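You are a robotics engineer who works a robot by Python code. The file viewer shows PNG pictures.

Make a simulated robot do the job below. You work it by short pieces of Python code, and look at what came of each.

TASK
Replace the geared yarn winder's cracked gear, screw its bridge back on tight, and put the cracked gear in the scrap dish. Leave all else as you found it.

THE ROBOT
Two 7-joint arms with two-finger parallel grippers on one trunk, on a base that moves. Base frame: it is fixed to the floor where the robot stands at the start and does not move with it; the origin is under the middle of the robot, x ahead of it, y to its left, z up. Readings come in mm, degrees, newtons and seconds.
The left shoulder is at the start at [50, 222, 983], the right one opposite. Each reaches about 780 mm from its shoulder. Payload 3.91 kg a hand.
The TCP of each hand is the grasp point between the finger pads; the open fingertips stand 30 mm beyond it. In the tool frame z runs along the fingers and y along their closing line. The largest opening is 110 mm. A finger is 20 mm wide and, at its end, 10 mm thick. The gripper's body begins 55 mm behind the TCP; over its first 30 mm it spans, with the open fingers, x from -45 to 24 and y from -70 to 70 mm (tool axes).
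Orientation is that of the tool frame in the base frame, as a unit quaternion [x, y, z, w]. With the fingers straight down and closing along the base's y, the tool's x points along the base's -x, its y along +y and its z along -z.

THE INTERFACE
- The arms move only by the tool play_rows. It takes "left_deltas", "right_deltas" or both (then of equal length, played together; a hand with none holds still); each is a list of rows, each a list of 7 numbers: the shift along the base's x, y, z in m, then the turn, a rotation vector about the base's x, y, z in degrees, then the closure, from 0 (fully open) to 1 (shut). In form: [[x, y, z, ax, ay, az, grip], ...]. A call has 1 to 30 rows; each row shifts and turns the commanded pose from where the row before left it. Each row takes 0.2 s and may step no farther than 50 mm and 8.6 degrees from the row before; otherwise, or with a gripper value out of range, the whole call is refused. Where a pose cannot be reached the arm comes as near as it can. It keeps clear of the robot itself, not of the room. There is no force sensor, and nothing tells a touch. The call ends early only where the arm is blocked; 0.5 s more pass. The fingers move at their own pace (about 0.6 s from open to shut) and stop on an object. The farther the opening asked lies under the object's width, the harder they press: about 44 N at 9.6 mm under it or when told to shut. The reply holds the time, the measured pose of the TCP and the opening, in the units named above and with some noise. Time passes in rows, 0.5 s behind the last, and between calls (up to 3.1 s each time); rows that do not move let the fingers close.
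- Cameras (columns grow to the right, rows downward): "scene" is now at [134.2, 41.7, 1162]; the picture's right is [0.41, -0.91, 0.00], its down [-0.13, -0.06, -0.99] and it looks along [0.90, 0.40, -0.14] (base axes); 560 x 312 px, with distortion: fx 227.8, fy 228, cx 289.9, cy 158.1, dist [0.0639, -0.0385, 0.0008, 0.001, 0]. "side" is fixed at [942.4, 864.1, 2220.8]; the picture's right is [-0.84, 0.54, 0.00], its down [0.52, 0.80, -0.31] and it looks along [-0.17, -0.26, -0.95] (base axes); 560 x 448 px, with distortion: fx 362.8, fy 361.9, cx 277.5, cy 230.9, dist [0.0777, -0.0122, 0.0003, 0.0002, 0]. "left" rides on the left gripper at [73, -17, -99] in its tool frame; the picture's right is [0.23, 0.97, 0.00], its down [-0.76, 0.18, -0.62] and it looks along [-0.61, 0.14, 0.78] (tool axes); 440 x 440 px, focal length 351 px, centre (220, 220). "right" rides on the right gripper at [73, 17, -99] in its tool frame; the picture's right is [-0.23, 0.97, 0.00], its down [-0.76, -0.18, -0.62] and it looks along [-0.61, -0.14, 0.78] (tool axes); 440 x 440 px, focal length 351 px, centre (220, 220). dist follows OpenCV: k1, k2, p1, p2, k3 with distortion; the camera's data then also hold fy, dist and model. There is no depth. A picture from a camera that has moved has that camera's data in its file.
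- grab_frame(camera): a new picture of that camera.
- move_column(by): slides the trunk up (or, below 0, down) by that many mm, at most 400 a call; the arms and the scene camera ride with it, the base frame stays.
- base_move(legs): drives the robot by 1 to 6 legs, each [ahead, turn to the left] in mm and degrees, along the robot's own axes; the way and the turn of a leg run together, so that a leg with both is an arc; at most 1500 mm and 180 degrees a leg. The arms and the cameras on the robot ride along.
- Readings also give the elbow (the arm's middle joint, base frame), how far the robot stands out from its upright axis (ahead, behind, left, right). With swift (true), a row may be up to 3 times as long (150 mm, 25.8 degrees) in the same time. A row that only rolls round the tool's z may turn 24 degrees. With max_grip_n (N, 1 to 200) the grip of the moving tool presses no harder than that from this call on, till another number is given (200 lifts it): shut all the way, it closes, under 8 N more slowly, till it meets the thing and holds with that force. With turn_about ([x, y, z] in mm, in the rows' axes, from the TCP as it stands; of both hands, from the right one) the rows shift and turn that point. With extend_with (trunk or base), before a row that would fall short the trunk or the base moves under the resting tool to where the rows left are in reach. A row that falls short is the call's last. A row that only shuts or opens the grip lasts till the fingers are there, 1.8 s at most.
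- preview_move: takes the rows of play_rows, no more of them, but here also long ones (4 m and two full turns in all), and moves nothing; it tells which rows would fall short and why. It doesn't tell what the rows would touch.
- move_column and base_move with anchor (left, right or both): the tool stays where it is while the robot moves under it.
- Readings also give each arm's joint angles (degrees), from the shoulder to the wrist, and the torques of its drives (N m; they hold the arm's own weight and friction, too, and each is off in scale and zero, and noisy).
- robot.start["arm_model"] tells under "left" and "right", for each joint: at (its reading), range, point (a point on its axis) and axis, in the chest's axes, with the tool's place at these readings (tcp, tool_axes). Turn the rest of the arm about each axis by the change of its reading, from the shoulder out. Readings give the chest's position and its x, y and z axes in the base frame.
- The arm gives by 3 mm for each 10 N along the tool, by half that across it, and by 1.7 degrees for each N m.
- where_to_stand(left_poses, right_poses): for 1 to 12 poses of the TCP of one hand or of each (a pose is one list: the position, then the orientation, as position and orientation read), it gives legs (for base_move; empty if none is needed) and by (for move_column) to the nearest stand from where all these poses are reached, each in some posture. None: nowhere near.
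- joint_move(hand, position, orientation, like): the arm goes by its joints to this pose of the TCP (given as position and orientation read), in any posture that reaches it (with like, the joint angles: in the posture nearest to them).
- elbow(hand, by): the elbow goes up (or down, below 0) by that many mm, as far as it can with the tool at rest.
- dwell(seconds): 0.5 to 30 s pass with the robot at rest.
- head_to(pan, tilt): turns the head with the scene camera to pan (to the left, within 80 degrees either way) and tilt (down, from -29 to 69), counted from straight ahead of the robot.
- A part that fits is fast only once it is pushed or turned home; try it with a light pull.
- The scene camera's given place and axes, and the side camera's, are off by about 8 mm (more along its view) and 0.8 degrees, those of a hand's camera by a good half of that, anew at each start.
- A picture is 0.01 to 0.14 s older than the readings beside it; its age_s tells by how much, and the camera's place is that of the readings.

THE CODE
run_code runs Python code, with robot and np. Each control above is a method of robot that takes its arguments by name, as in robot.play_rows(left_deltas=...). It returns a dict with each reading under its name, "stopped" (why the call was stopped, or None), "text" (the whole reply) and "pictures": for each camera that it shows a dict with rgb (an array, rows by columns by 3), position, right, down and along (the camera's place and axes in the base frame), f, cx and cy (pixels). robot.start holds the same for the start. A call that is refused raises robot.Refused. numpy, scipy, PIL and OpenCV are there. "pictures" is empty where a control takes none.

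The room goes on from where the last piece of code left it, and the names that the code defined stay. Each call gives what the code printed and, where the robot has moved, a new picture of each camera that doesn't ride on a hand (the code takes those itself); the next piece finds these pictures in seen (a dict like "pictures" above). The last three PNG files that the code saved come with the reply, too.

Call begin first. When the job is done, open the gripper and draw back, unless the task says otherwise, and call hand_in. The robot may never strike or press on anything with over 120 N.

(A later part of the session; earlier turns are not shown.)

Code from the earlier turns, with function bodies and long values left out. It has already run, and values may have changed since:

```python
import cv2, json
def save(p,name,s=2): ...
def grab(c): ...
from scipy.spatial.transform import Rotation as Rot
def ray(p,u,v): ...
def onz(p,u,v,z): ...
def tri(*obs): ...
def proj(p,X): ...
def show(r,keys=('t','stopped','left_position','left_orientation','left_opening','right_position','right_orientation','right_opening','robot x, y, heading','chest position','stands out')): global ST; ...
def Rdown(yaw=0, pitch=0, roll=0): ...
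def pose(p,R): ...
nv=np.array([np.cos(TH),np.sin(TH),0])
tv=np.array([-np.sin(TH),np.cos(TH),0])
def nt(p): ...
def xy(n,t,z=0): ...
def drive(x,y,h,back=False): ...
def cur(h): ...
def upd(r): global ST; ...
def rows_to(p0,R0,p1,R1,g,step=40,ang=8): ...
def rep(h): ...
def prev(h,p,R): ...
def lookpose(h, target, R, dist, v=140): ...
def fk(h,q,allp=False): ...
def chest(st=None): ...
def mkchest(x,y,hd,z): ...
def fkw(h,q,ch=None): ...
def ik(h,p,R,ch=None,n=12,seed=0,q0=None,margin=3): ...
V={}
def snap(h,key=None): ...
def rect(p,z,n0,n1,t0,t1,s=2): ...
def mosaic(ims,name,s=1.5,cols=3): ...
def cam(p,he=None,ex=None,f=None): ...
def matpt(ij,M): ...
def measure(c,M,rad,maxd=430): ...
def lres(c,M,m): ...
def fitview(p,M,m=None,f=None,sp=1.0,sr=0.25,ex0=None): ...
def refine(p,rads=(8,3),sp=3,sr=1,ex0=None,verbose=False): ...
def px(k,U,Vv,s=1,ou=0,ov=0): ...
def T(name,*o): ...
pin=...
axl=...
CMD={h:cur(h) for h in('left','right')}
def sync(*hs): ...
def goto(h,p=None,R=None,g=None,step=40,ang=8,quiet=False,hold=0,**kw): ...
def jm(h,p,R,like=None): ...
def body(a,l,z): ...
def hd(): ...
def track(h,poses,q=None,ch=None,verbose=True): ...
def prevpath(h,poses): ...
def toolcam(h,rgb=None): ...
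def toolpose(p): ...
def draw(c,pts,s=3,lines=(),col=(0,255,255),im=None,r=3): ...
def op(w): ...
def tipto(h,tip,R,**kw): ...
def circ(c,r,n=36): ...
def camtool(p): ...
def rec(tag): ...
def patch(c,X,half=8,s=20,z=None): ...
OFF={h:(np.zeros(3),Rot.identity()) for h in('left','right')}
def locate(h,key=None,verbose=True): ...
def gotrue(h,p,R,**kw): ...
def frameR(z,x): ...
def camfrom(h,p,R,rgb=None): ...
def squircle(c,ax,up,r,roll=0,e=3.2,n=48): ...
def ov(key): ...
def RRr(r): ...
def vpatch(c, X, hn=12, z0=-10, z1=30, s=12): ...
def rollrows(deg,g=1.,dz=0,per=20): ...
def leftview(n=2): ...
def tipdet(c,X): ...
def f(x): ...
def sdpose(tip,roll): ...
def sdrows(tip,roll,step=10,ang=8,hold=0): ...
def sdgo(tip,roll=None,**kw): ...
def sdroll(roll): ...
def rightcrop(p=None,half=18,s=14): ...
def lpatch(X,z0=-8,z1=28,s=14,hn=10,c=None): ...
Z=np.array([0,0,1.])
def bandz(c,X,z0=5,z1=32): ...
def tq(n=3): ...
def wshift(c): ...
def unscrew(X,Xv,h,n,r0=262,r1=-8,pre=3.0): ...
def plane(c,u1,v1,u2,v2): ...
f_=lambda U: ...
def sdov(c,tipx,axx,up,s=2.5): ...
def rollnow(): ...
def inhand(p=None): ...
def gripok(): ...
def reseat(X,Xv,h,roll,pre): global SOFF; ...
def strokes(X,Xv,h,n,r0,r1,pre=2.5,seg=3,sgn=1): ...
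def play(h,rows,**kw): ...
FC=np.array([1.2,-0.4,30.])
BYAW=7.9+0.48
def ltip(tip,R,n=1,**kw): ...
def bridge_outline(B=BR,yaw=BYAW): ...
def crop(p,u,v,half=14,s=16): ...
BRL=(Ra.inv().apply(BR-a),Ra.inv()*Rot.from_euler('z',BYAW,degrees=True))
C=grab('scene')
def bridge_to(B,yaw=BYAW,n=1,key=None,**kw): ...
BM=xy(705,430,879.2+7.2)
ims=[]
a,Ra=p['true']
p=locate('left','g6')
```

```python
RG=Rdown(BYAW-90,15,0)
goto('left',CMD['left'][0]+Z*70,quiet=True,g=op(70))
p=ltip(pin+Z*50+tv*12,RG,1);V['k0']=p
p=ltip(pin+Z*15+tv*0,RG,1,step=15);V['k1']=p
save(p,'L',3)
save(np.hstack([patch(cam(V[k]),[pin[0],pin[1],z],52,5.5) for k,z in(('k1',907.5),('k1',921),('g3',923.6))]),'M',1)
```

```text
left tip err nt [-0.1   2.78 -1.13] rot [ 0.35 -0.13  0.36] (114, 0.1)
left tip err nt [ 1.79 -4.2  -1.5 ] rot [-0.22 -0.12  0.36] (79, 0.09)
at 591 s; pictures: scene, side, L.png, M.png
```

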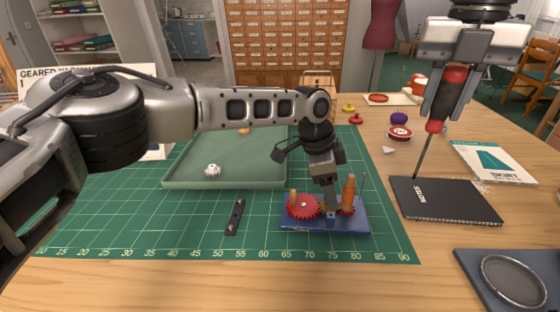

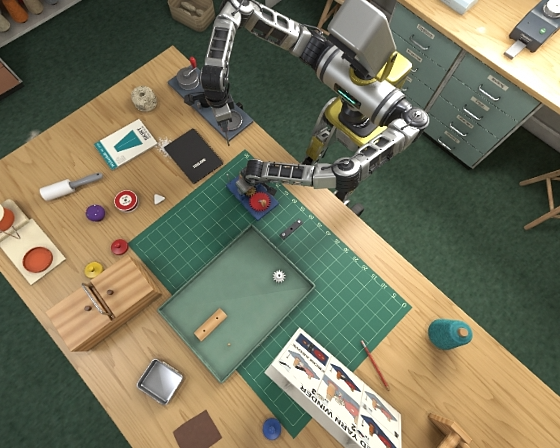

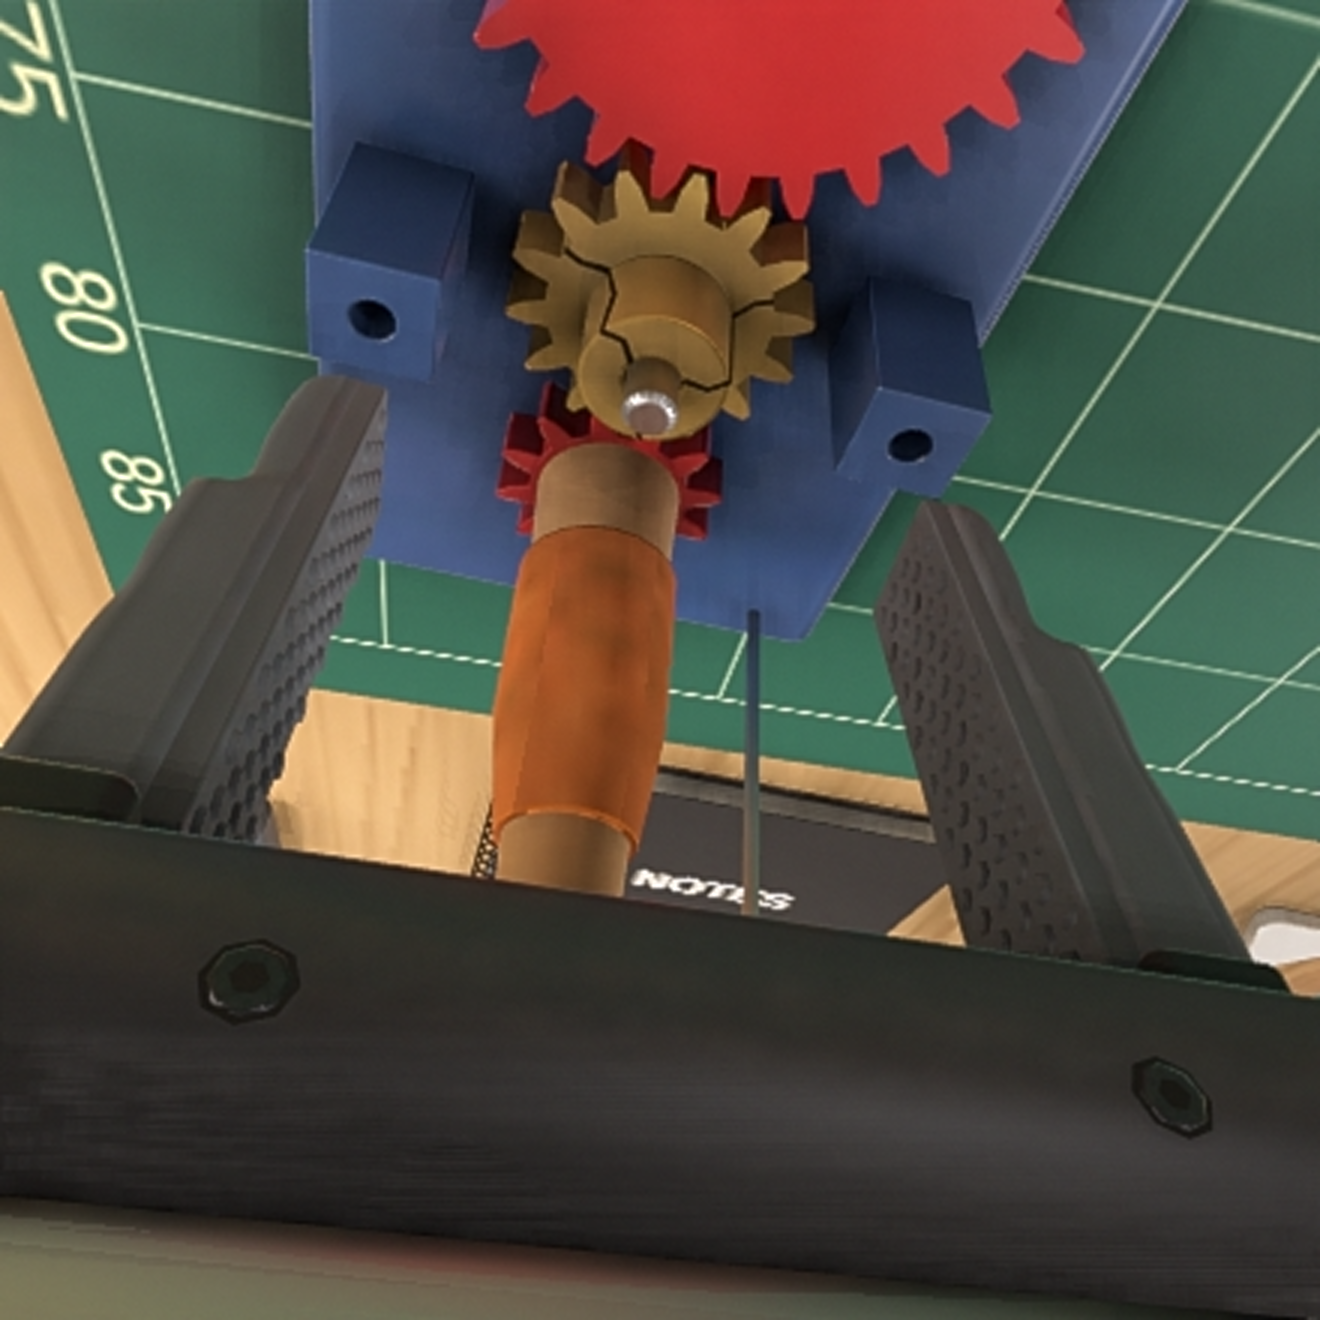

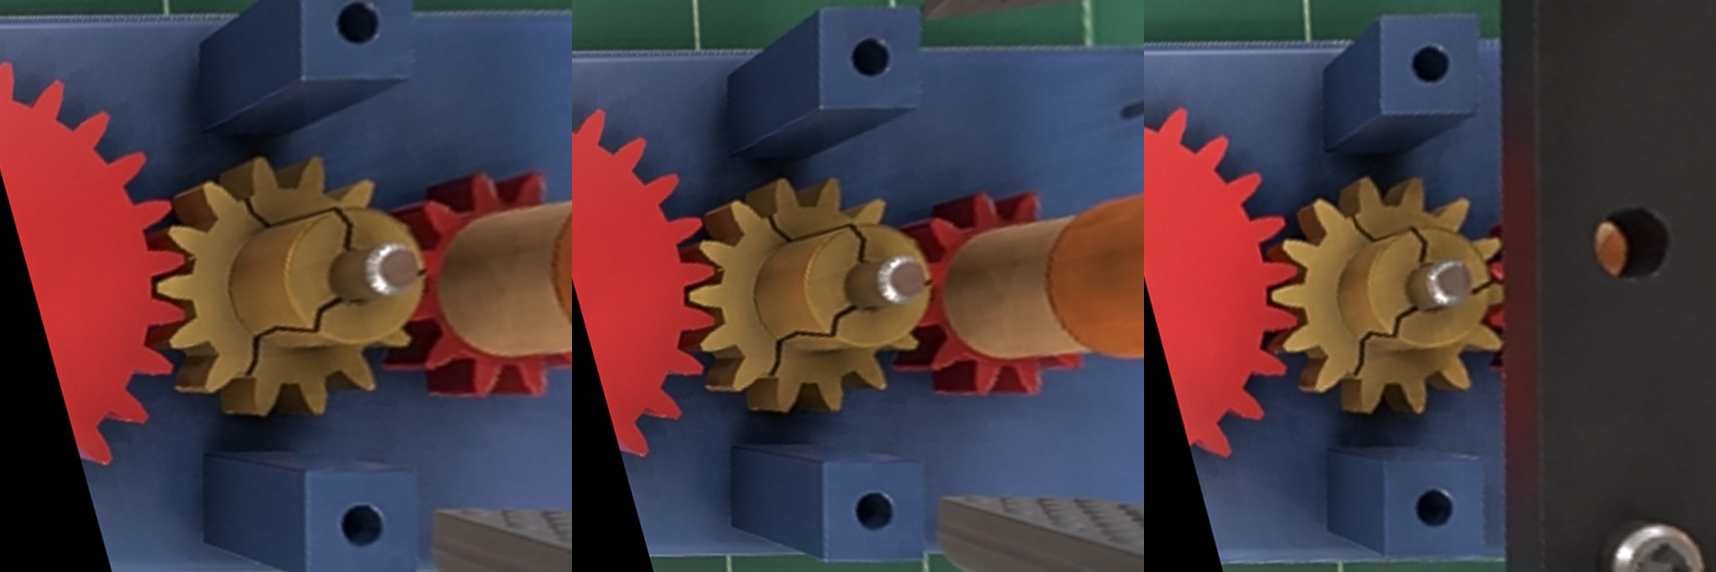

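```python
PIN=np.array([pin[0],pin[1],0.])
gg=PIN-1*tv+Z*912.7
p=ltip(gg+Z*22,RG,2,g=op(33),step=8)
p=ltip(gg,RG,2,step=4);V['k2']=p
play('left',[[0,0,0,0,0,0,1.]]*3,max_grip_n=18);rep('left');p=locate('left','k3');a,Ra=p['true']
GL_old=(Ra.inv().apply(PIN+Z*921.3-a),Ra.inv()*Rot.from_euler('z',BYAW+90,degrees=True));print(GL_old[0],ST['left_joint torques'])
for dz in(4,8):
    goto('left',CMD['left'][0]+Z*dz,step=1.5,hold=2,quiet=True);p=locate('left','k4');print(ST['left_joint torques'],ST['left_opening'])
mosaic([V['k2'],V['k3'],V['k4']],'M',1.5)
```

```text
left tip err nt [0.73 0.75 0.22] rot [-0.29 -0.12 -0.13] (96, 0.12)
left tip err nt [-0.24 -0.56  0.16] rot [ 0.28 -0.04 -0.17] (97, 0.11)
left tip err nt [-0.75  1.25  0.63] rot [ 0.28 -0.03 -0.19] (84, 0.09)
left tip err nt [ 0.31  0.09 -0.38] rot [-0.23 -0.04  0.32] (85, 0.08)
left p [694.3 313.8 941.1] nt [730.84 215.39 941.1 ] z [ 0.03 -0.26 -0.96] y [ 0.99  0.15 -0.01] open 20.4 q [93.3, -0.6, -109.9, 59.0, 113.9, -62.7, -39.6]
left true nt [730.35 213.76 941.62] off [-0.99 -0.9   0.37] [ 0.6  -0.5   0.39] (91, 0.1)
[-0.31 -0.78 21.14] [21.74, -0.02, 4.78, -1.66, 0.11, 0.15, -0.01]
left true nt [729.65 213.73 945.18] off [-1.68 -1.03 -0.07] [ 0.59 -0.54  0.42] (92, 0.1)
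[21.2, -0.08, 4.83, -1.34, 0.16, 0.1, -0.02] 20.4
left true nt [730.43 213.45 953.  ] off [-0.86 -1.2  -0.24] [ 0.62 -0.38  0.34] (98, 0.1)
[23.25, 0.19, 5.44, -2.59, -0.04, 0.51, -0.02] 20.4
at 600 s; pictures: scene, side, M.png
```

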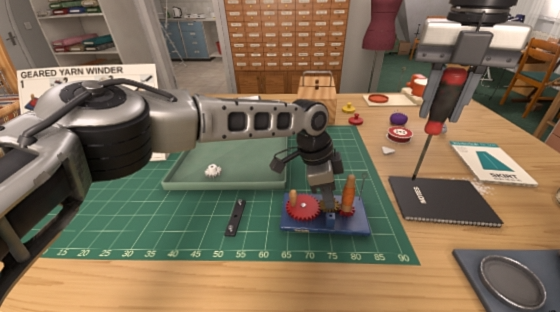

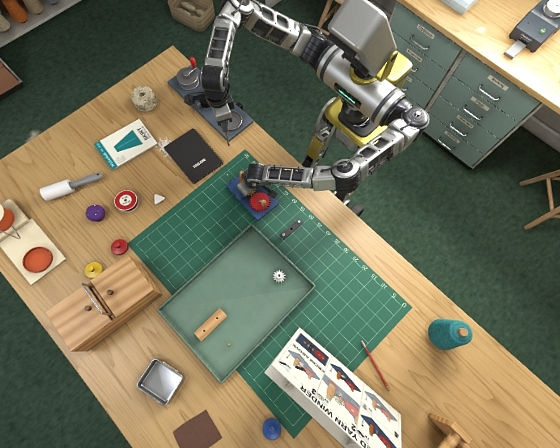

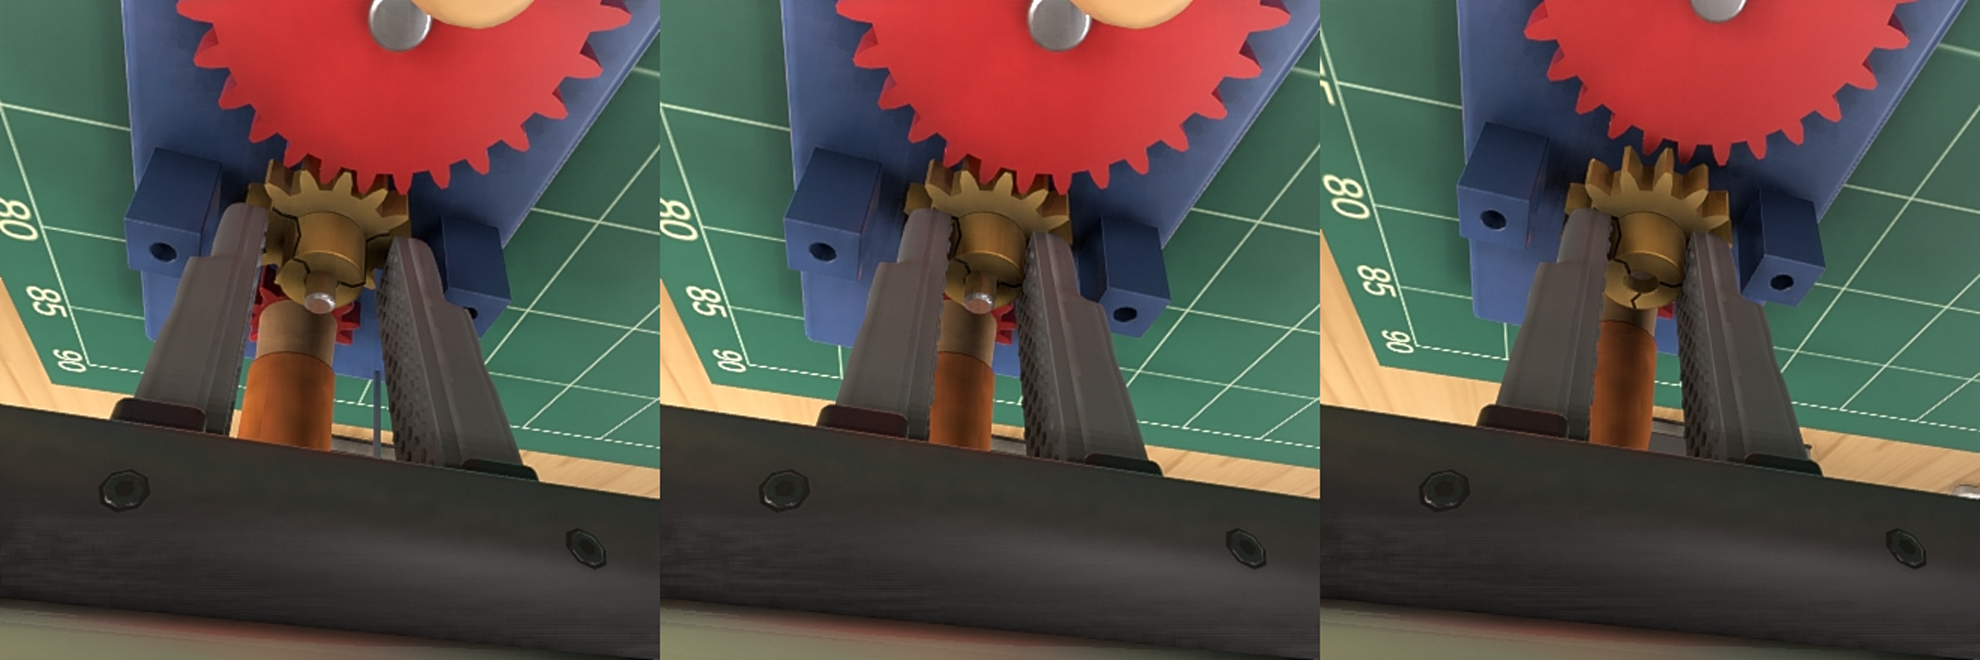

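```python
ims=[]
for dz in(8,8,10):
    goto('left',CMD['left'][0]+Z*dz+tv*0.3,step=1.5,hold=2,quiet=True);p=locate('left');print(ST['left_joint torques'],ST['left_opening']);ims.append(draw(cam(p),[pin,axl],1.5))
save(np.hstack(ims),'M',1)
```

```text
left true nt [730.44 214.04 962.88] off [-0.94 -0.91  1.63] [ 0.55 -0.49  0.39] (105, 0.12)
[21.35, 0.14, 4.74, -2.4, -0.08, 0.15, -0.02] 20.4
left true nt [730.28 214.21 969.16] off [-1.12 -1.07 -0.08] [ 0.58 -0.5   0.39] (108, 0.11)
[22.03, 0.39, 5.0, -2.06, 0.03, 0.15, -0.04] 20.4
left true nt [731.77 213.86 980.6 ] off [ 0.4  -1.51  1.36] [ 0.63 -0.54  0.39] (111, 0.11)
[21.1, 0.11, 4.89, -2.13, 0.05, 0.2, 0.0] 20.4
at 605 s; pictures: scene, side, M.png
```

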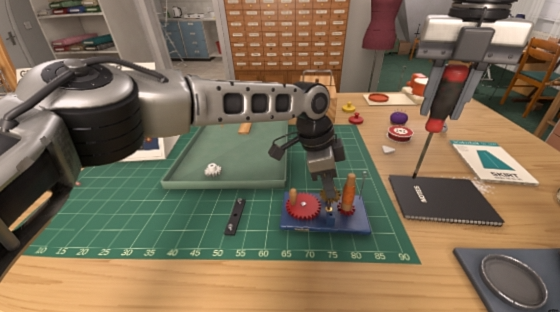

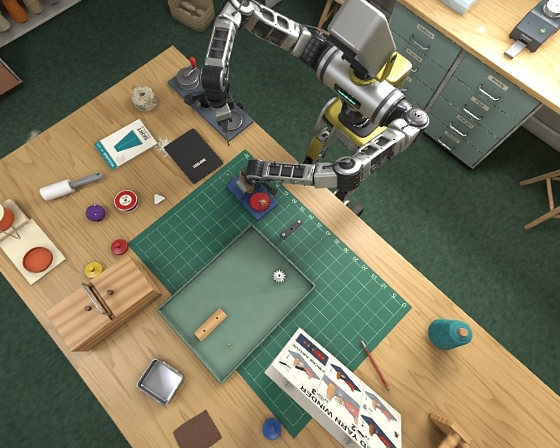

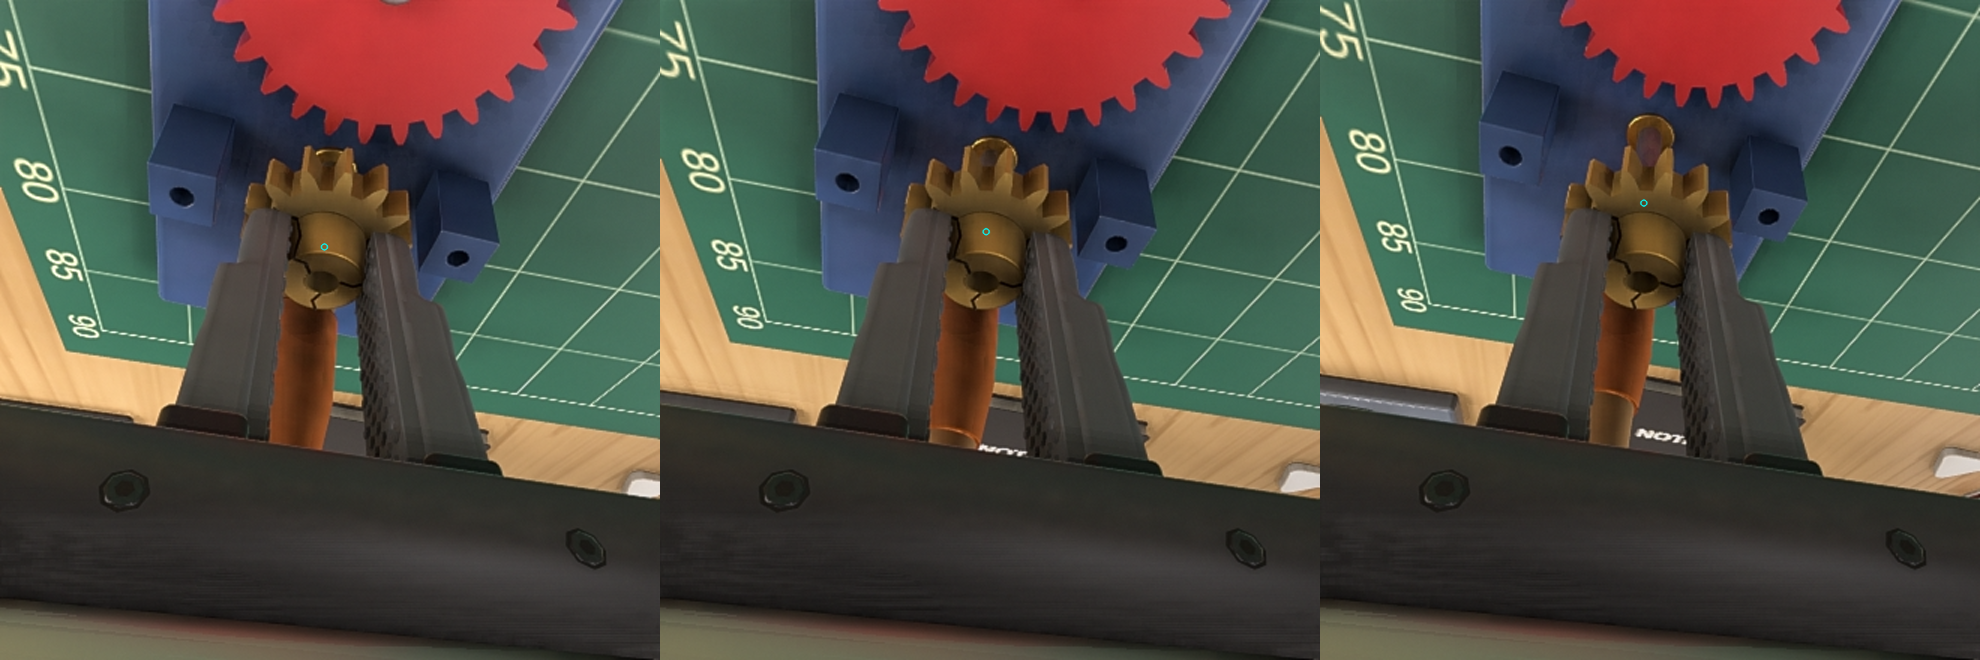

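```python
V['oldin']=p
def gear_to(GLx,top,yaw,n=1,key=None,**kw):
    R=Rot.from_euler('z',yaw,degrees=True)*GLx[1].inv()
    for i in range(n):
        gotrue('left',np.array(top)-R.apply(GLx[0]),R,**dict(dict(hold=2),**kw));p=locate('left',key,verbose=False)
        if 'true' not in p: return p
        a,Ra=p['true'];e=a+Ra.apply(GLx[0])-top;er=(Ra*R.inv()).as_rotvec(degrees=True);print('gear err nt',nt(e),'rot',nt(er),p['nres'],ST['left_joint torques'],ST['left_opening'])
    return p
goto('left',CMD['left'][0]+Z*45+tv*20,step=10,quiet=True)
OG=xy(690,540,879.2+23.3)
gear_to(GL_old,OG+Z*100,BYAW+90);gear_to(GL_old,OG+Z*10,BYAW+90,step=25);p=gear_to(GL_old,OG+Z*3,BYAW+90,step=3)
a,Ra=p['true'];dz=(a+Ra.apply(GL_old[0])-OG)[2]
goto('left',CMD['left'][0]-Z*(dz+0.8),step=1,hold=2,quiet=True);p=locate('left');a,Ra=p['true'];print(nt(a+Ra.apply(GL_old[0])-OG),ST['left_joint torques'])
play('left',[[0,0,0,0,0,0,op(50)]]*3)
goto('left',CMD['left'][0]+Z*60,step=15,hold=1,quiet=True);p=locate('left','k5')
save(draw(cam(p),[OG],2,[circ(OG,11),circ(OG-Z*13.2,24)]),'L',1)
NG=xy(868,540,908.7)
for yw,pt in((-30,15),(-45,15),(-60,15),(-82,15),(0,15)):
    R=Rdown(yw,pt,0);print(yw);track('left',[(NG+Z*60-R.apply(FC),R),(NG-Z*9-R.apply(FC),R)])
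```

```text
gear err nt [-4.14  2.6   1.4 ] rot [-0.28  0.47 -0.21] (110, 0.1) [18.79, -1.66, 5.78, -1.61, 0.06, 0.03, 0.03] 20.4
gear err nt [-0.95 -0.76 -2.77] rot [ 0.35 -0.21 -0.36] (89, 0.13) [19.18, -0.24, 5.55, -0.82, 0.14, 0.05, -0.03] 20.4
gear err nt [0.17 0.5  0.65] rot [-0.17  0.32  0.16] (84, 0.13) [17.9, -0.53, 5.69, -0.86, 0.08, 0.16, 0.0] 20.4
left true nt [690.95 546.86 922.64] off [-4.7   0.62  1.3 ] [ 0.52 -0.04 -0.02] (81, 0.18)
[ 0.2   0.97 -0.16] [17.36, -0.43, 4.91, -0.65, 0.04, 0.11, -0.02]
left true nt [690.5  547.21 981.89] off [-5.19  0.9   0.54] [ 0.48 -0.13  0.07] (147, 0.22)
-30
[863. 544. 998.] [  94.   17. -111.   26.  118.  -73.  -36.] elbow [ 536.  572. 1199.]
[863. 544. 929.] [  86.   14. -109.   19.  118.  -68.  -41.] elbow [ 540.  555. 1157.]
-45
no ik [864.33 545.51 997.99]
-60
no ik [865.89 546.27 997.99]
-82
no ik [868.39 546.61 997.99]
0
[862. 541. 998.] [  99.   20. -120.   39.  115.  -66.    4.] elbow [ 529.  586. 1220.]
[862. 541. 929.] [  91.   19. -119.   36.  113.  -60.    2.] elbow [ 534.  579. 1180.]
at 614 s; pictures: scene, side, L.png
```

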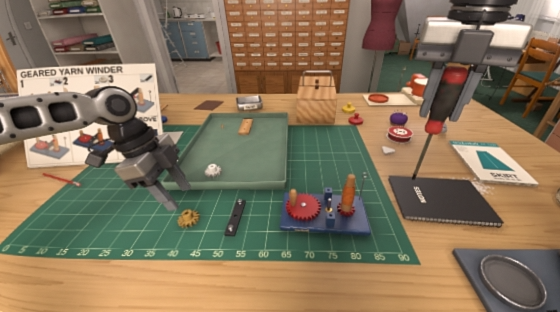

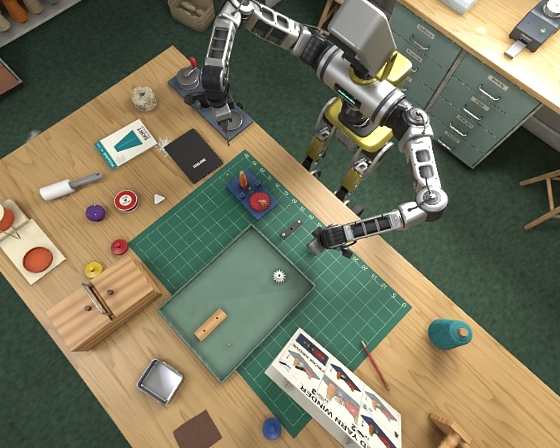

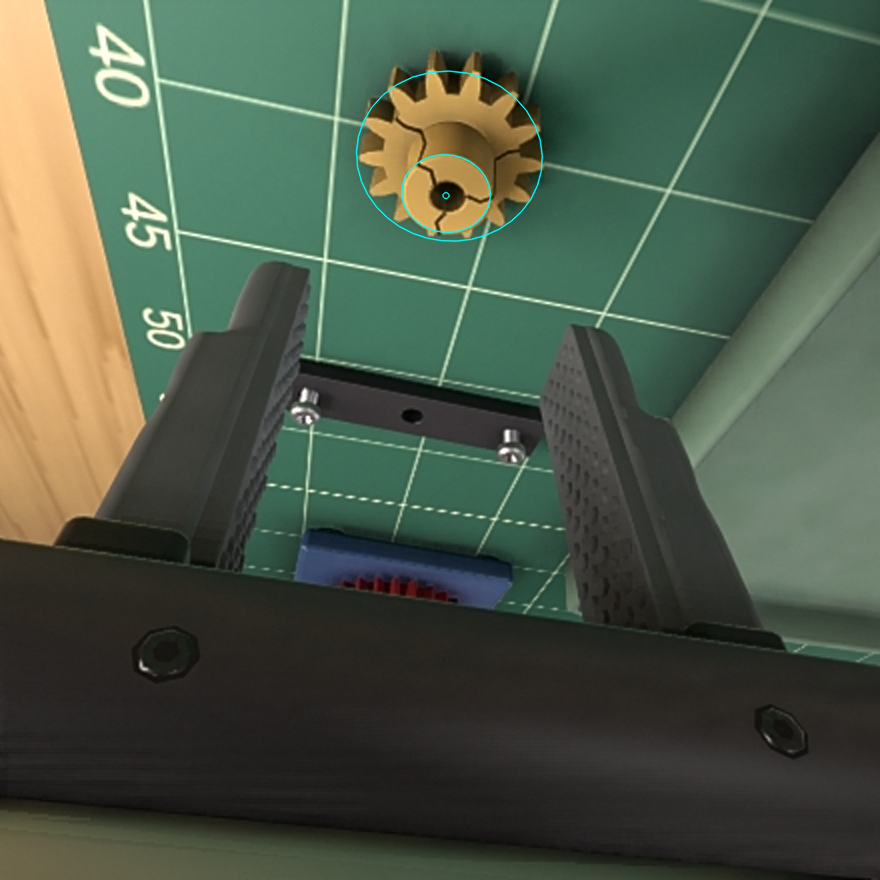

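```python
RN=Rdown(8,15,0)
goto('left',xy(740,540,1020),Rdown(-20,15,0),quiet=True)
p=ltip(NG+Z*70-nv*50,RN,1);V['n0']=p
p=ltip(NG+Z*25-nv*10,RN,1);V['n1']=p
mosaic([V['n0'],V['n1']],'M',2,2)
```

```text
left tip err nt [-1.19  2.82 -5.91] rot [ 0.87  0.39 -0.16] (30, 0.08)
few grid points 7
Traceback (most recent call last):
  File "code104", line 5, in <module>
    p=ltip(NG+Z*25-nv*10,RN,1);V['n1']=p
  File "code91", line 8, in ltip
    a,Ra=p['true'];e=a+Ra.apply(FC)-tip;er=(Ra*R.inv()).as_rotvec(degrees=True);print('left tip err nt',nt(e),'rot',nt(er),p['nres'])
         ~^^^^^^^^
KeyError: 'true'
at 619 s; pictures: scene, side
```

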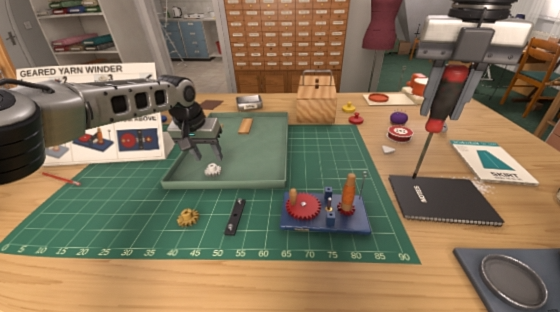

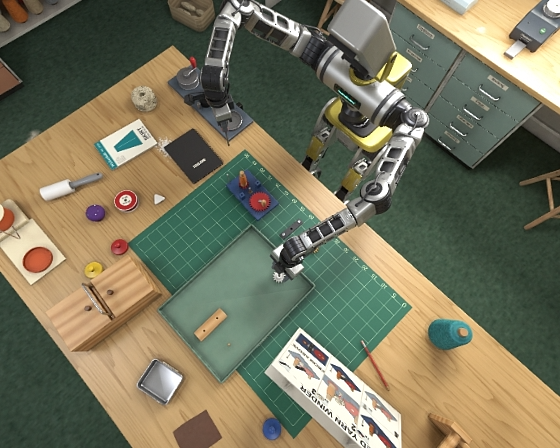

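```python
p=snap('left','n1');print(nt(CMD['left'][0]),nt(p['tp']),OFF['left'][0],nt(V['n0']['tp']),nt(V['n0']['true'][0]))
OFF['left']=(np.zeros(3),Rot.identity())
mosaic([V['n0'],V['n1']],'M',2,2)
```

```text
[857.4  536.46 968.34] [857.16 539.31 966.7 ] [-6.52  3.1  -5.32] [ 812.47  540.26 1005.6 ] [ 810.4   542.79 1002.12]
at 619 s; pictures: M.png
```

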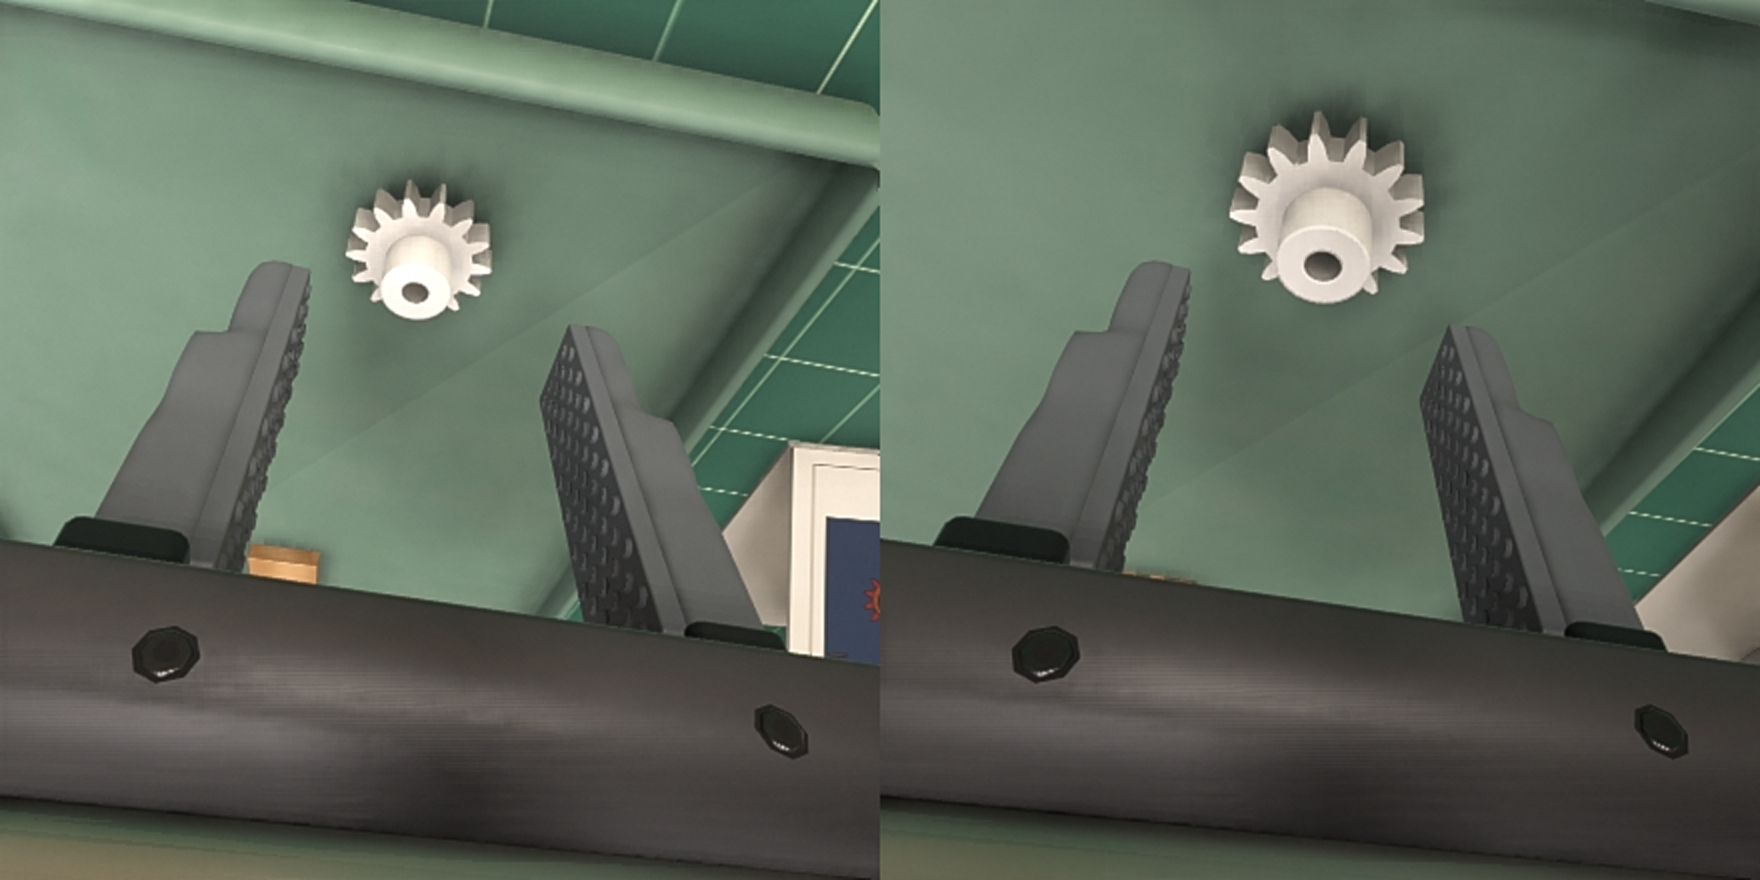

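```python
def gear_profile(rt=23.85,rr=17.2,w0=2.55,wt=0.75,wm=2.0):
    P=[]
    for k in range(14):
        a=2*np.pi*k/14;c,s=np.cos(a),np.sin(a)
        for r,w in((rr,-w0),(20.6,-wm),(rt,-wt),(rt,wt),(20.6,wm),(rr,w0)): P.append((r*c-w*s,r*s+w*c))
    return np.array(P)
GP=gear_profile();HUB=13.2;TH_=10.1;RHUB=10.7
def gear_lines(top,R):
    f=lambda P,z:top+R.apply(np.c_[P,np.full(len(P),z)])
    a=np.linspace(0,2*np.pi,40);cc=np.c_[np.cos(a),np.sin(a)];Q=np.vstack([GP,GP[:1]])
    return [f(Q,-HUB),f(Q,-HUB-TH_),f(cc*RHUB,0),f(cc*RHUB,-HUB),f(cc*4.3,0)]
def gear_sil(c,top,R,box,s=4):
    u0,v0,u1,v1=box;im=np.zeros(((v1-v0)*s,(u1-u0)*s),np.uint8)
    L=[np.round(((proj(c,l)-[u0,v0]+.5)*s-.5)*16).astype(np.int32) for l in gear_lines(top,R)]
    for a,b in((L[0],L[1]),(L[2],L[3])):
        cv2.fillPoly(im,[a],255,8,4);cv2.fillPoly(im,[b],255,8,4)
        for i in range(len(a)-1): cv2.fillConvexPoly(im,np.array([a[i],a[i+1],b[i+1],b[i]]),255,8,4)
    return cv2.GaussianBlur(cv2.resize(im,(u1-u0,v1-v0),interpolation=cv2.INTER_AREA).astype(np.float32)/255,(0,0),0.7)
def fitgear(c,top0,tilt=False):
    u,v=proj(c,top0-Z*12).round().astype(int);box=(max(u-80,0),max(v-80,0),min(u+80,440),min(v+80,440))
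    im=c['rgb'][box[1]:box[3],box[0]:box[2]].astype(np.float32);ch=(im[...,0]-im[...,1])/(im[...,0]+im[...,1]+10)
    bgv=np.median(ch[:8]);m=np.clip((ch-bgv)/(0.025-bgv),0,1);m=cv2.GaussianBlur(m,(0,0),0.5)
    from scipy.optimize import minimize
    def cost(x): return float(((gear_sil(c,x[:3],Rot.from_euler('z',x[3],degrees=True),box)-m)**2).sum())
    ph=min(np.arange(0,25.7,2.),key=lambda a:cost(np.r_[top0,a]))
    x=np.r_[top0,ph]
    for sc in(2,.7):
        s=minimize(cost,x,method='Nelder-Mead',options=dict(initial_simplex=np.vstack([x,x+np.eye(4)*sc]),xatol=.03,fatol=.1));x=s.x
    return x,s.fun
c=camfrom('left',*CMD['left'],V['n1']['rgb'])
t0=onz(c,(1322.5-880)/2-.5,265.5/2-.5,909)
x,cs=fitgear(c,t0);print(nt(t0),nt(x[:3]),x[3],cs)
im=draw(c,[],6,gear_lines(x[:3],Rot.from_euler('z',x[3],degrees=True)));save(im[200:1100,900:1800],'M',1)
```

```text
[869.45 536.19 909.  ] [865.63 535.61 913.29] 3.1543584494778676 688.7723388671875
at 619 s; pictures: M.png
```

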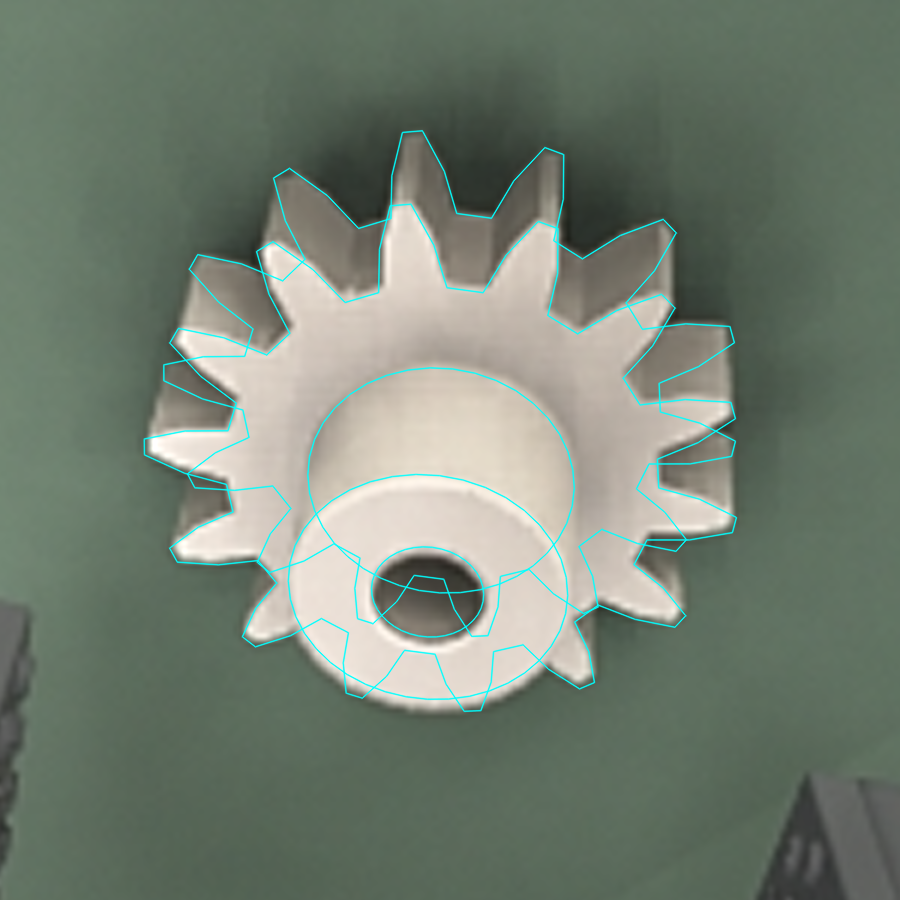

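```python
HUB=14.0;x,cs=fitgear(c,x[:3]+Z*.8);print(nt(x[:3]),x[3],cs)
RN=Rdown(x[3],15,0);fw=RN.apply([-1,0,0]);fw[2]=0;fw/=np.linalg.norm(fw)
tg=x[:3]+fw*1-Z*8.3
goto('left',tg+Z*22-RN.apply(FC),RN,g=op(40),hold=2,quiet=True)
p=snap('left');c=camfrom('left',*CMD['left'],p['rgb'])
goto('left',tg-RN.apply(FC),RN,step=5,hold=2);snap('left','n2')
play('left',[[0,0,0,0,0,0,1.]]*3,max_grip_n=18);rep('left');snap('left','n3')
goto('left',CMD['left'][0]+Z*60,step=10,quiet=True);snap('left','n4')
mosaic([V['n2'],V['n3'],V['oldin']],'M',1.5)
```

```text
[865.56 535.58 914.01] 3.147941717870962 649.3987426757812
left p [779.  649.4 935.2] nt [860.86 536.17 935.2 ] z [ 0.25  0.02 -0.97] y [-0.06  1.    0.  ] open 40.9 q [91.6, 18.8, -117.1, 37.4, 110.5, -60.9, 8.0]
   err [ 0.89 -0.16  0.21] [-0.    0.28  0.32]
left p [779.1 649.3 935.2] nt [860.95 536.05 935.2 ] z [ 0.25  0.02 -0.97] y [-0.06  1.    0.  ] open 21.1 q [91.6, 18.8, -117.1, 37.4, 110.5, -60.9, 8.0]
at 625 s; pictures: scene, side, M.png
```

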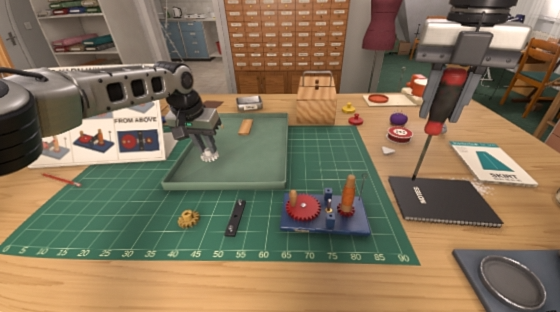

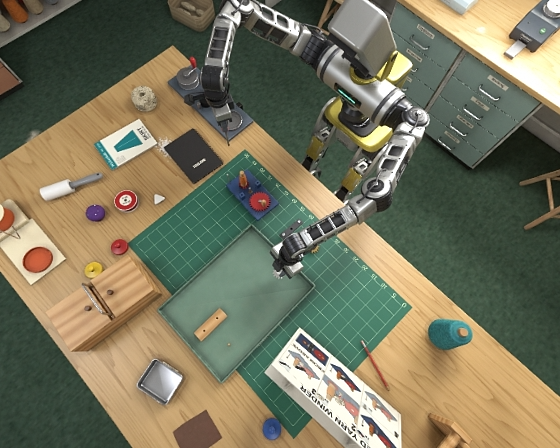

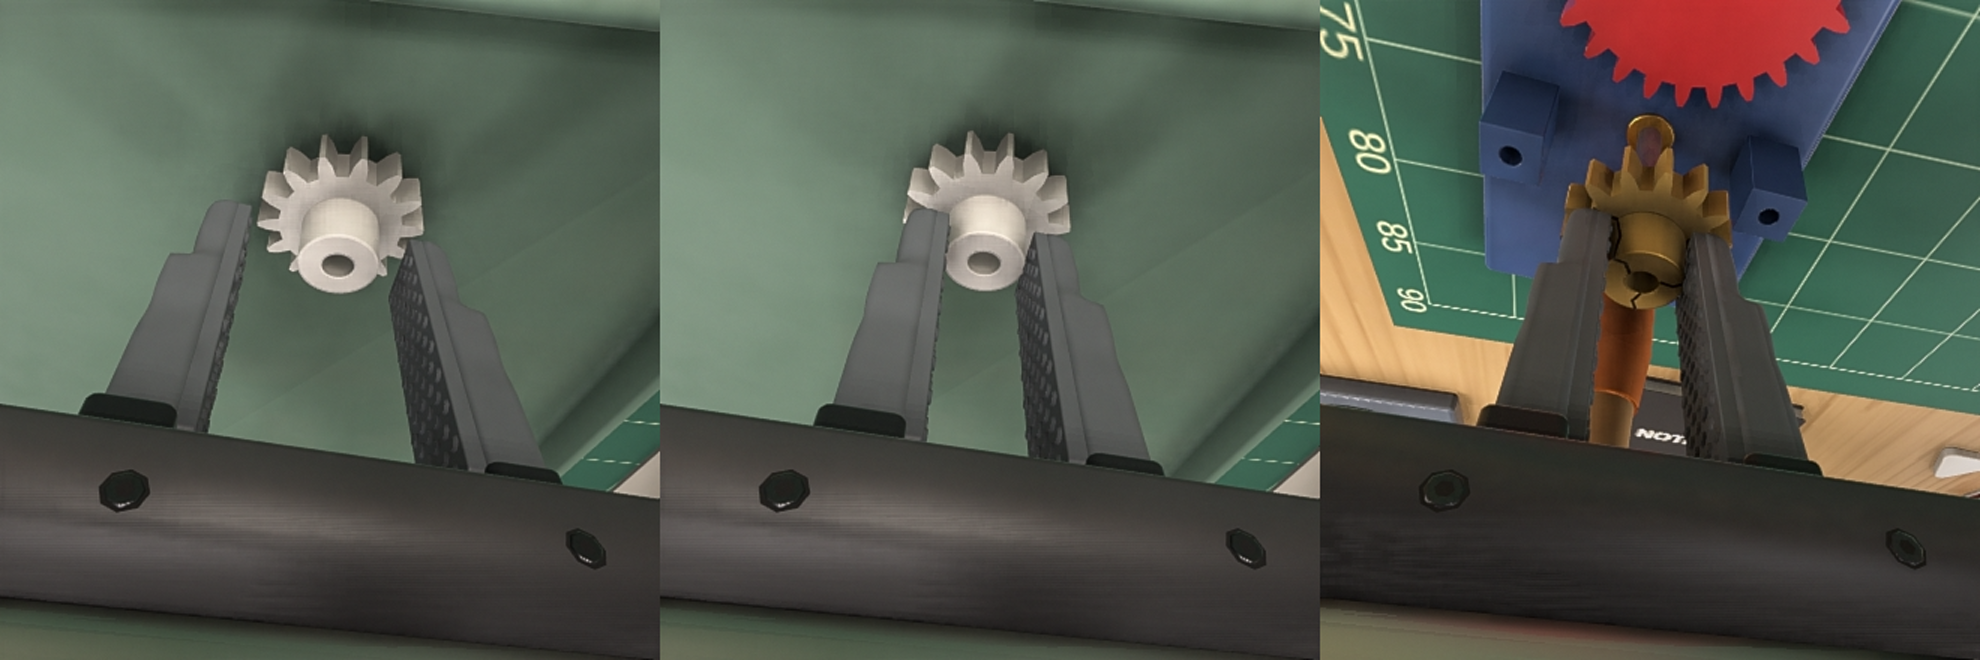

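```python
tc=toolcam('left');Rt=RN.inv()*Rot.from_euler('z',x[3]+180,degrees=True)
# in-hand estimate from bore centre and size
o,d=ray(tc,(983-660+.5)/1.5-.5,(262+.5)/1.5-.5);o2,d2=ray(tc,(1641-1320+.5)/1.5-.5,(280+.5)/1.5-.5)
s_old=(GL_old[0]-o2)@d2;print(s_old,o2+d2*s_old,GL_old[0])
for s_ in(138,141,144,147): print(s_,o+d*s_)
ims=[draw(dict(tc,rgb=V['n4']['rgb']),[],4,gear_lines(o+d*s_,Rt))[300:860,580:1160] for s_ in(141,144,147)]
save(np.hstack(ims),'M',1)
```

```text
138.8866809152226 [-1.14 -0.76 20.6 ] [-0.31 -0.78 21.14]
138 [ 3.28 -1.29 22.36]
141 [ 1.76 -0.94 24.92]
144 [ 0.23 -0.59 27.48]
147 [-1.29 -0.25 30.04]
at 625 s; pictures: M.png
```

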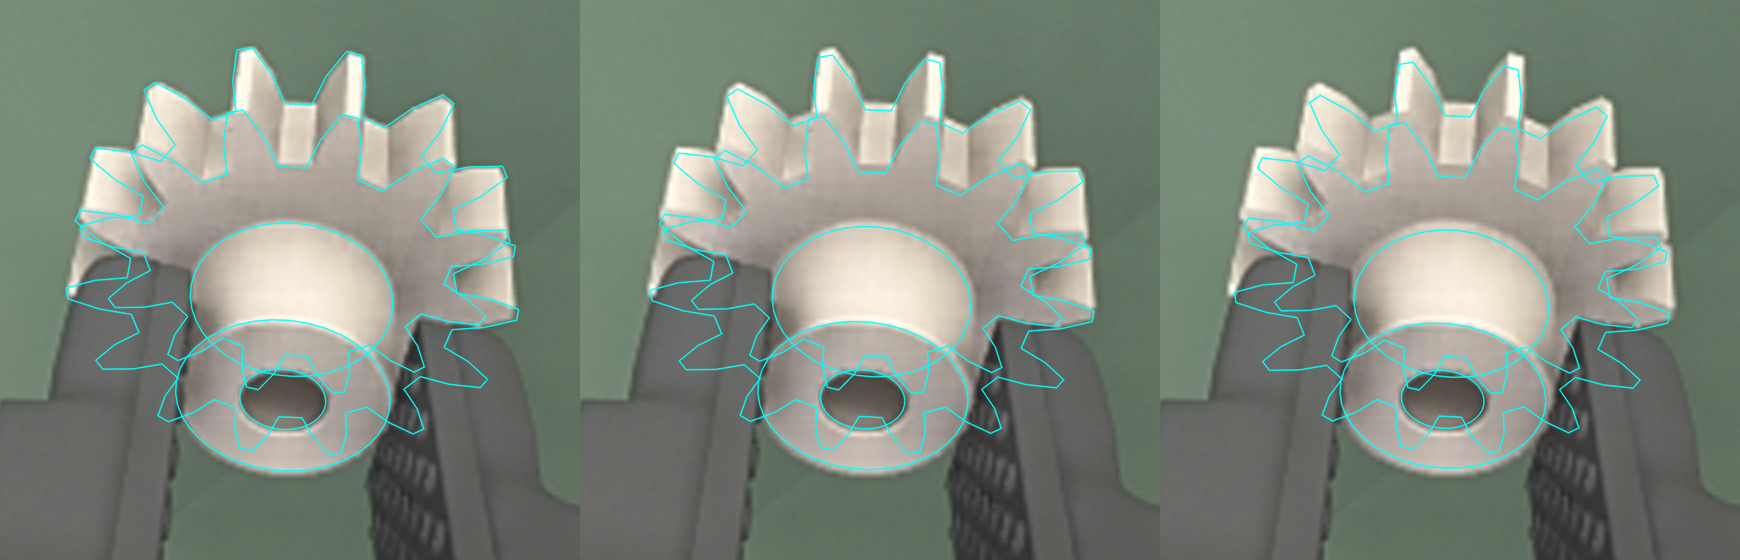

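```python
GL_new=(o+d*141.3,Rt)
OFF['left']=(np.array([-4.5,1,0.5]),Rot.from_rotvec([.5,-.1,0],degrees=True))
NG2=xy(715,620,879.2+24.1)
goto('left',xy(760,590,1020),Rdown(-20,15,0),quiet=True)
gear_to(GL_new,NG2+Z*50,BYAW+90);p=gear_to(GL_new,NG2+Z*5,BYAW+90,step=15)
a,Ra=p['true'];dz=(a+Ra.apply(GL_new[0])-NG2)[2]
goto('left',CMD['left'][0]-Z*(dz+0.8),step=1,hold=2,quiet=True);p=locate('left');a,Ra=p['true'];print(nt(a+Ra.apply(GL_new[0])-NG2),ST['left_joint torques'])
play('left',[[0,0,0,0,0,0,op(64)]]*3);p=locate('left','n5')
goto('left',CMD['left'][0]+Z*35,step=15,hold=1,quiet=True);p=locate('left','n6')
ims=[]
for k in('n5','n6'):
    c=cam(V[k]);x,cs=fitgear(c,NG2);print(nt(x[:3]),x[3],cs)
    im=draw(c,[],5,gear_lines(x[:3],Rot.from_euler('z',x[3],degrees=True)));u,v=(proj(c,x[:3]-Z*12)*5).astype(int);ims.append(im[max(v-380,0):max(v-380,0)+760,u-400:u+400])
save(np.hstack(ims),'M',1)
```

```text
gear err nt [-1.27  0.18 -0.45] rot [ 0.11 -0.03 -0.05] (143, 0.17) [19.85, -1.11, 5.23, -0.81, 0.09, 0.06, 0.02] 21.1
gear err nt [ 0.47 -1.17  0.03] rot [ 0.16 -0.04  0.05] (107, 0.11) [20.0, 0.01, 5.17, -0.94, 0.09, 0.04, 0.02] 21.1
left true nt [715.71 624.51 929.4 ] off [-5.84  0.43  2.25] [ 0.3  -0.39  0.02] (101, 0.1)
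[-0.04 -0.62  1.39] [17.42, -0.24, 4.37, -1.11, 0.0, 0.13, -0.01]
left true nt [715.98 624.56 927.88] off [-5.59  0.53  0.74] [0.25 0.02 0.03] (98, 0.12)
left true nt [715.76 624.06 962.69] off [-5.74 -0.01  0.55] [ 0.35 -0.26  0.09] (130, 0.16)
[714.8  619.84 905.19] 19.991835766309052 1881.802001953125
[714.87 619.81 905.85] 20.141493708962646 1348.79931640625
at 633 s; pictures: scene, side, M.png
```

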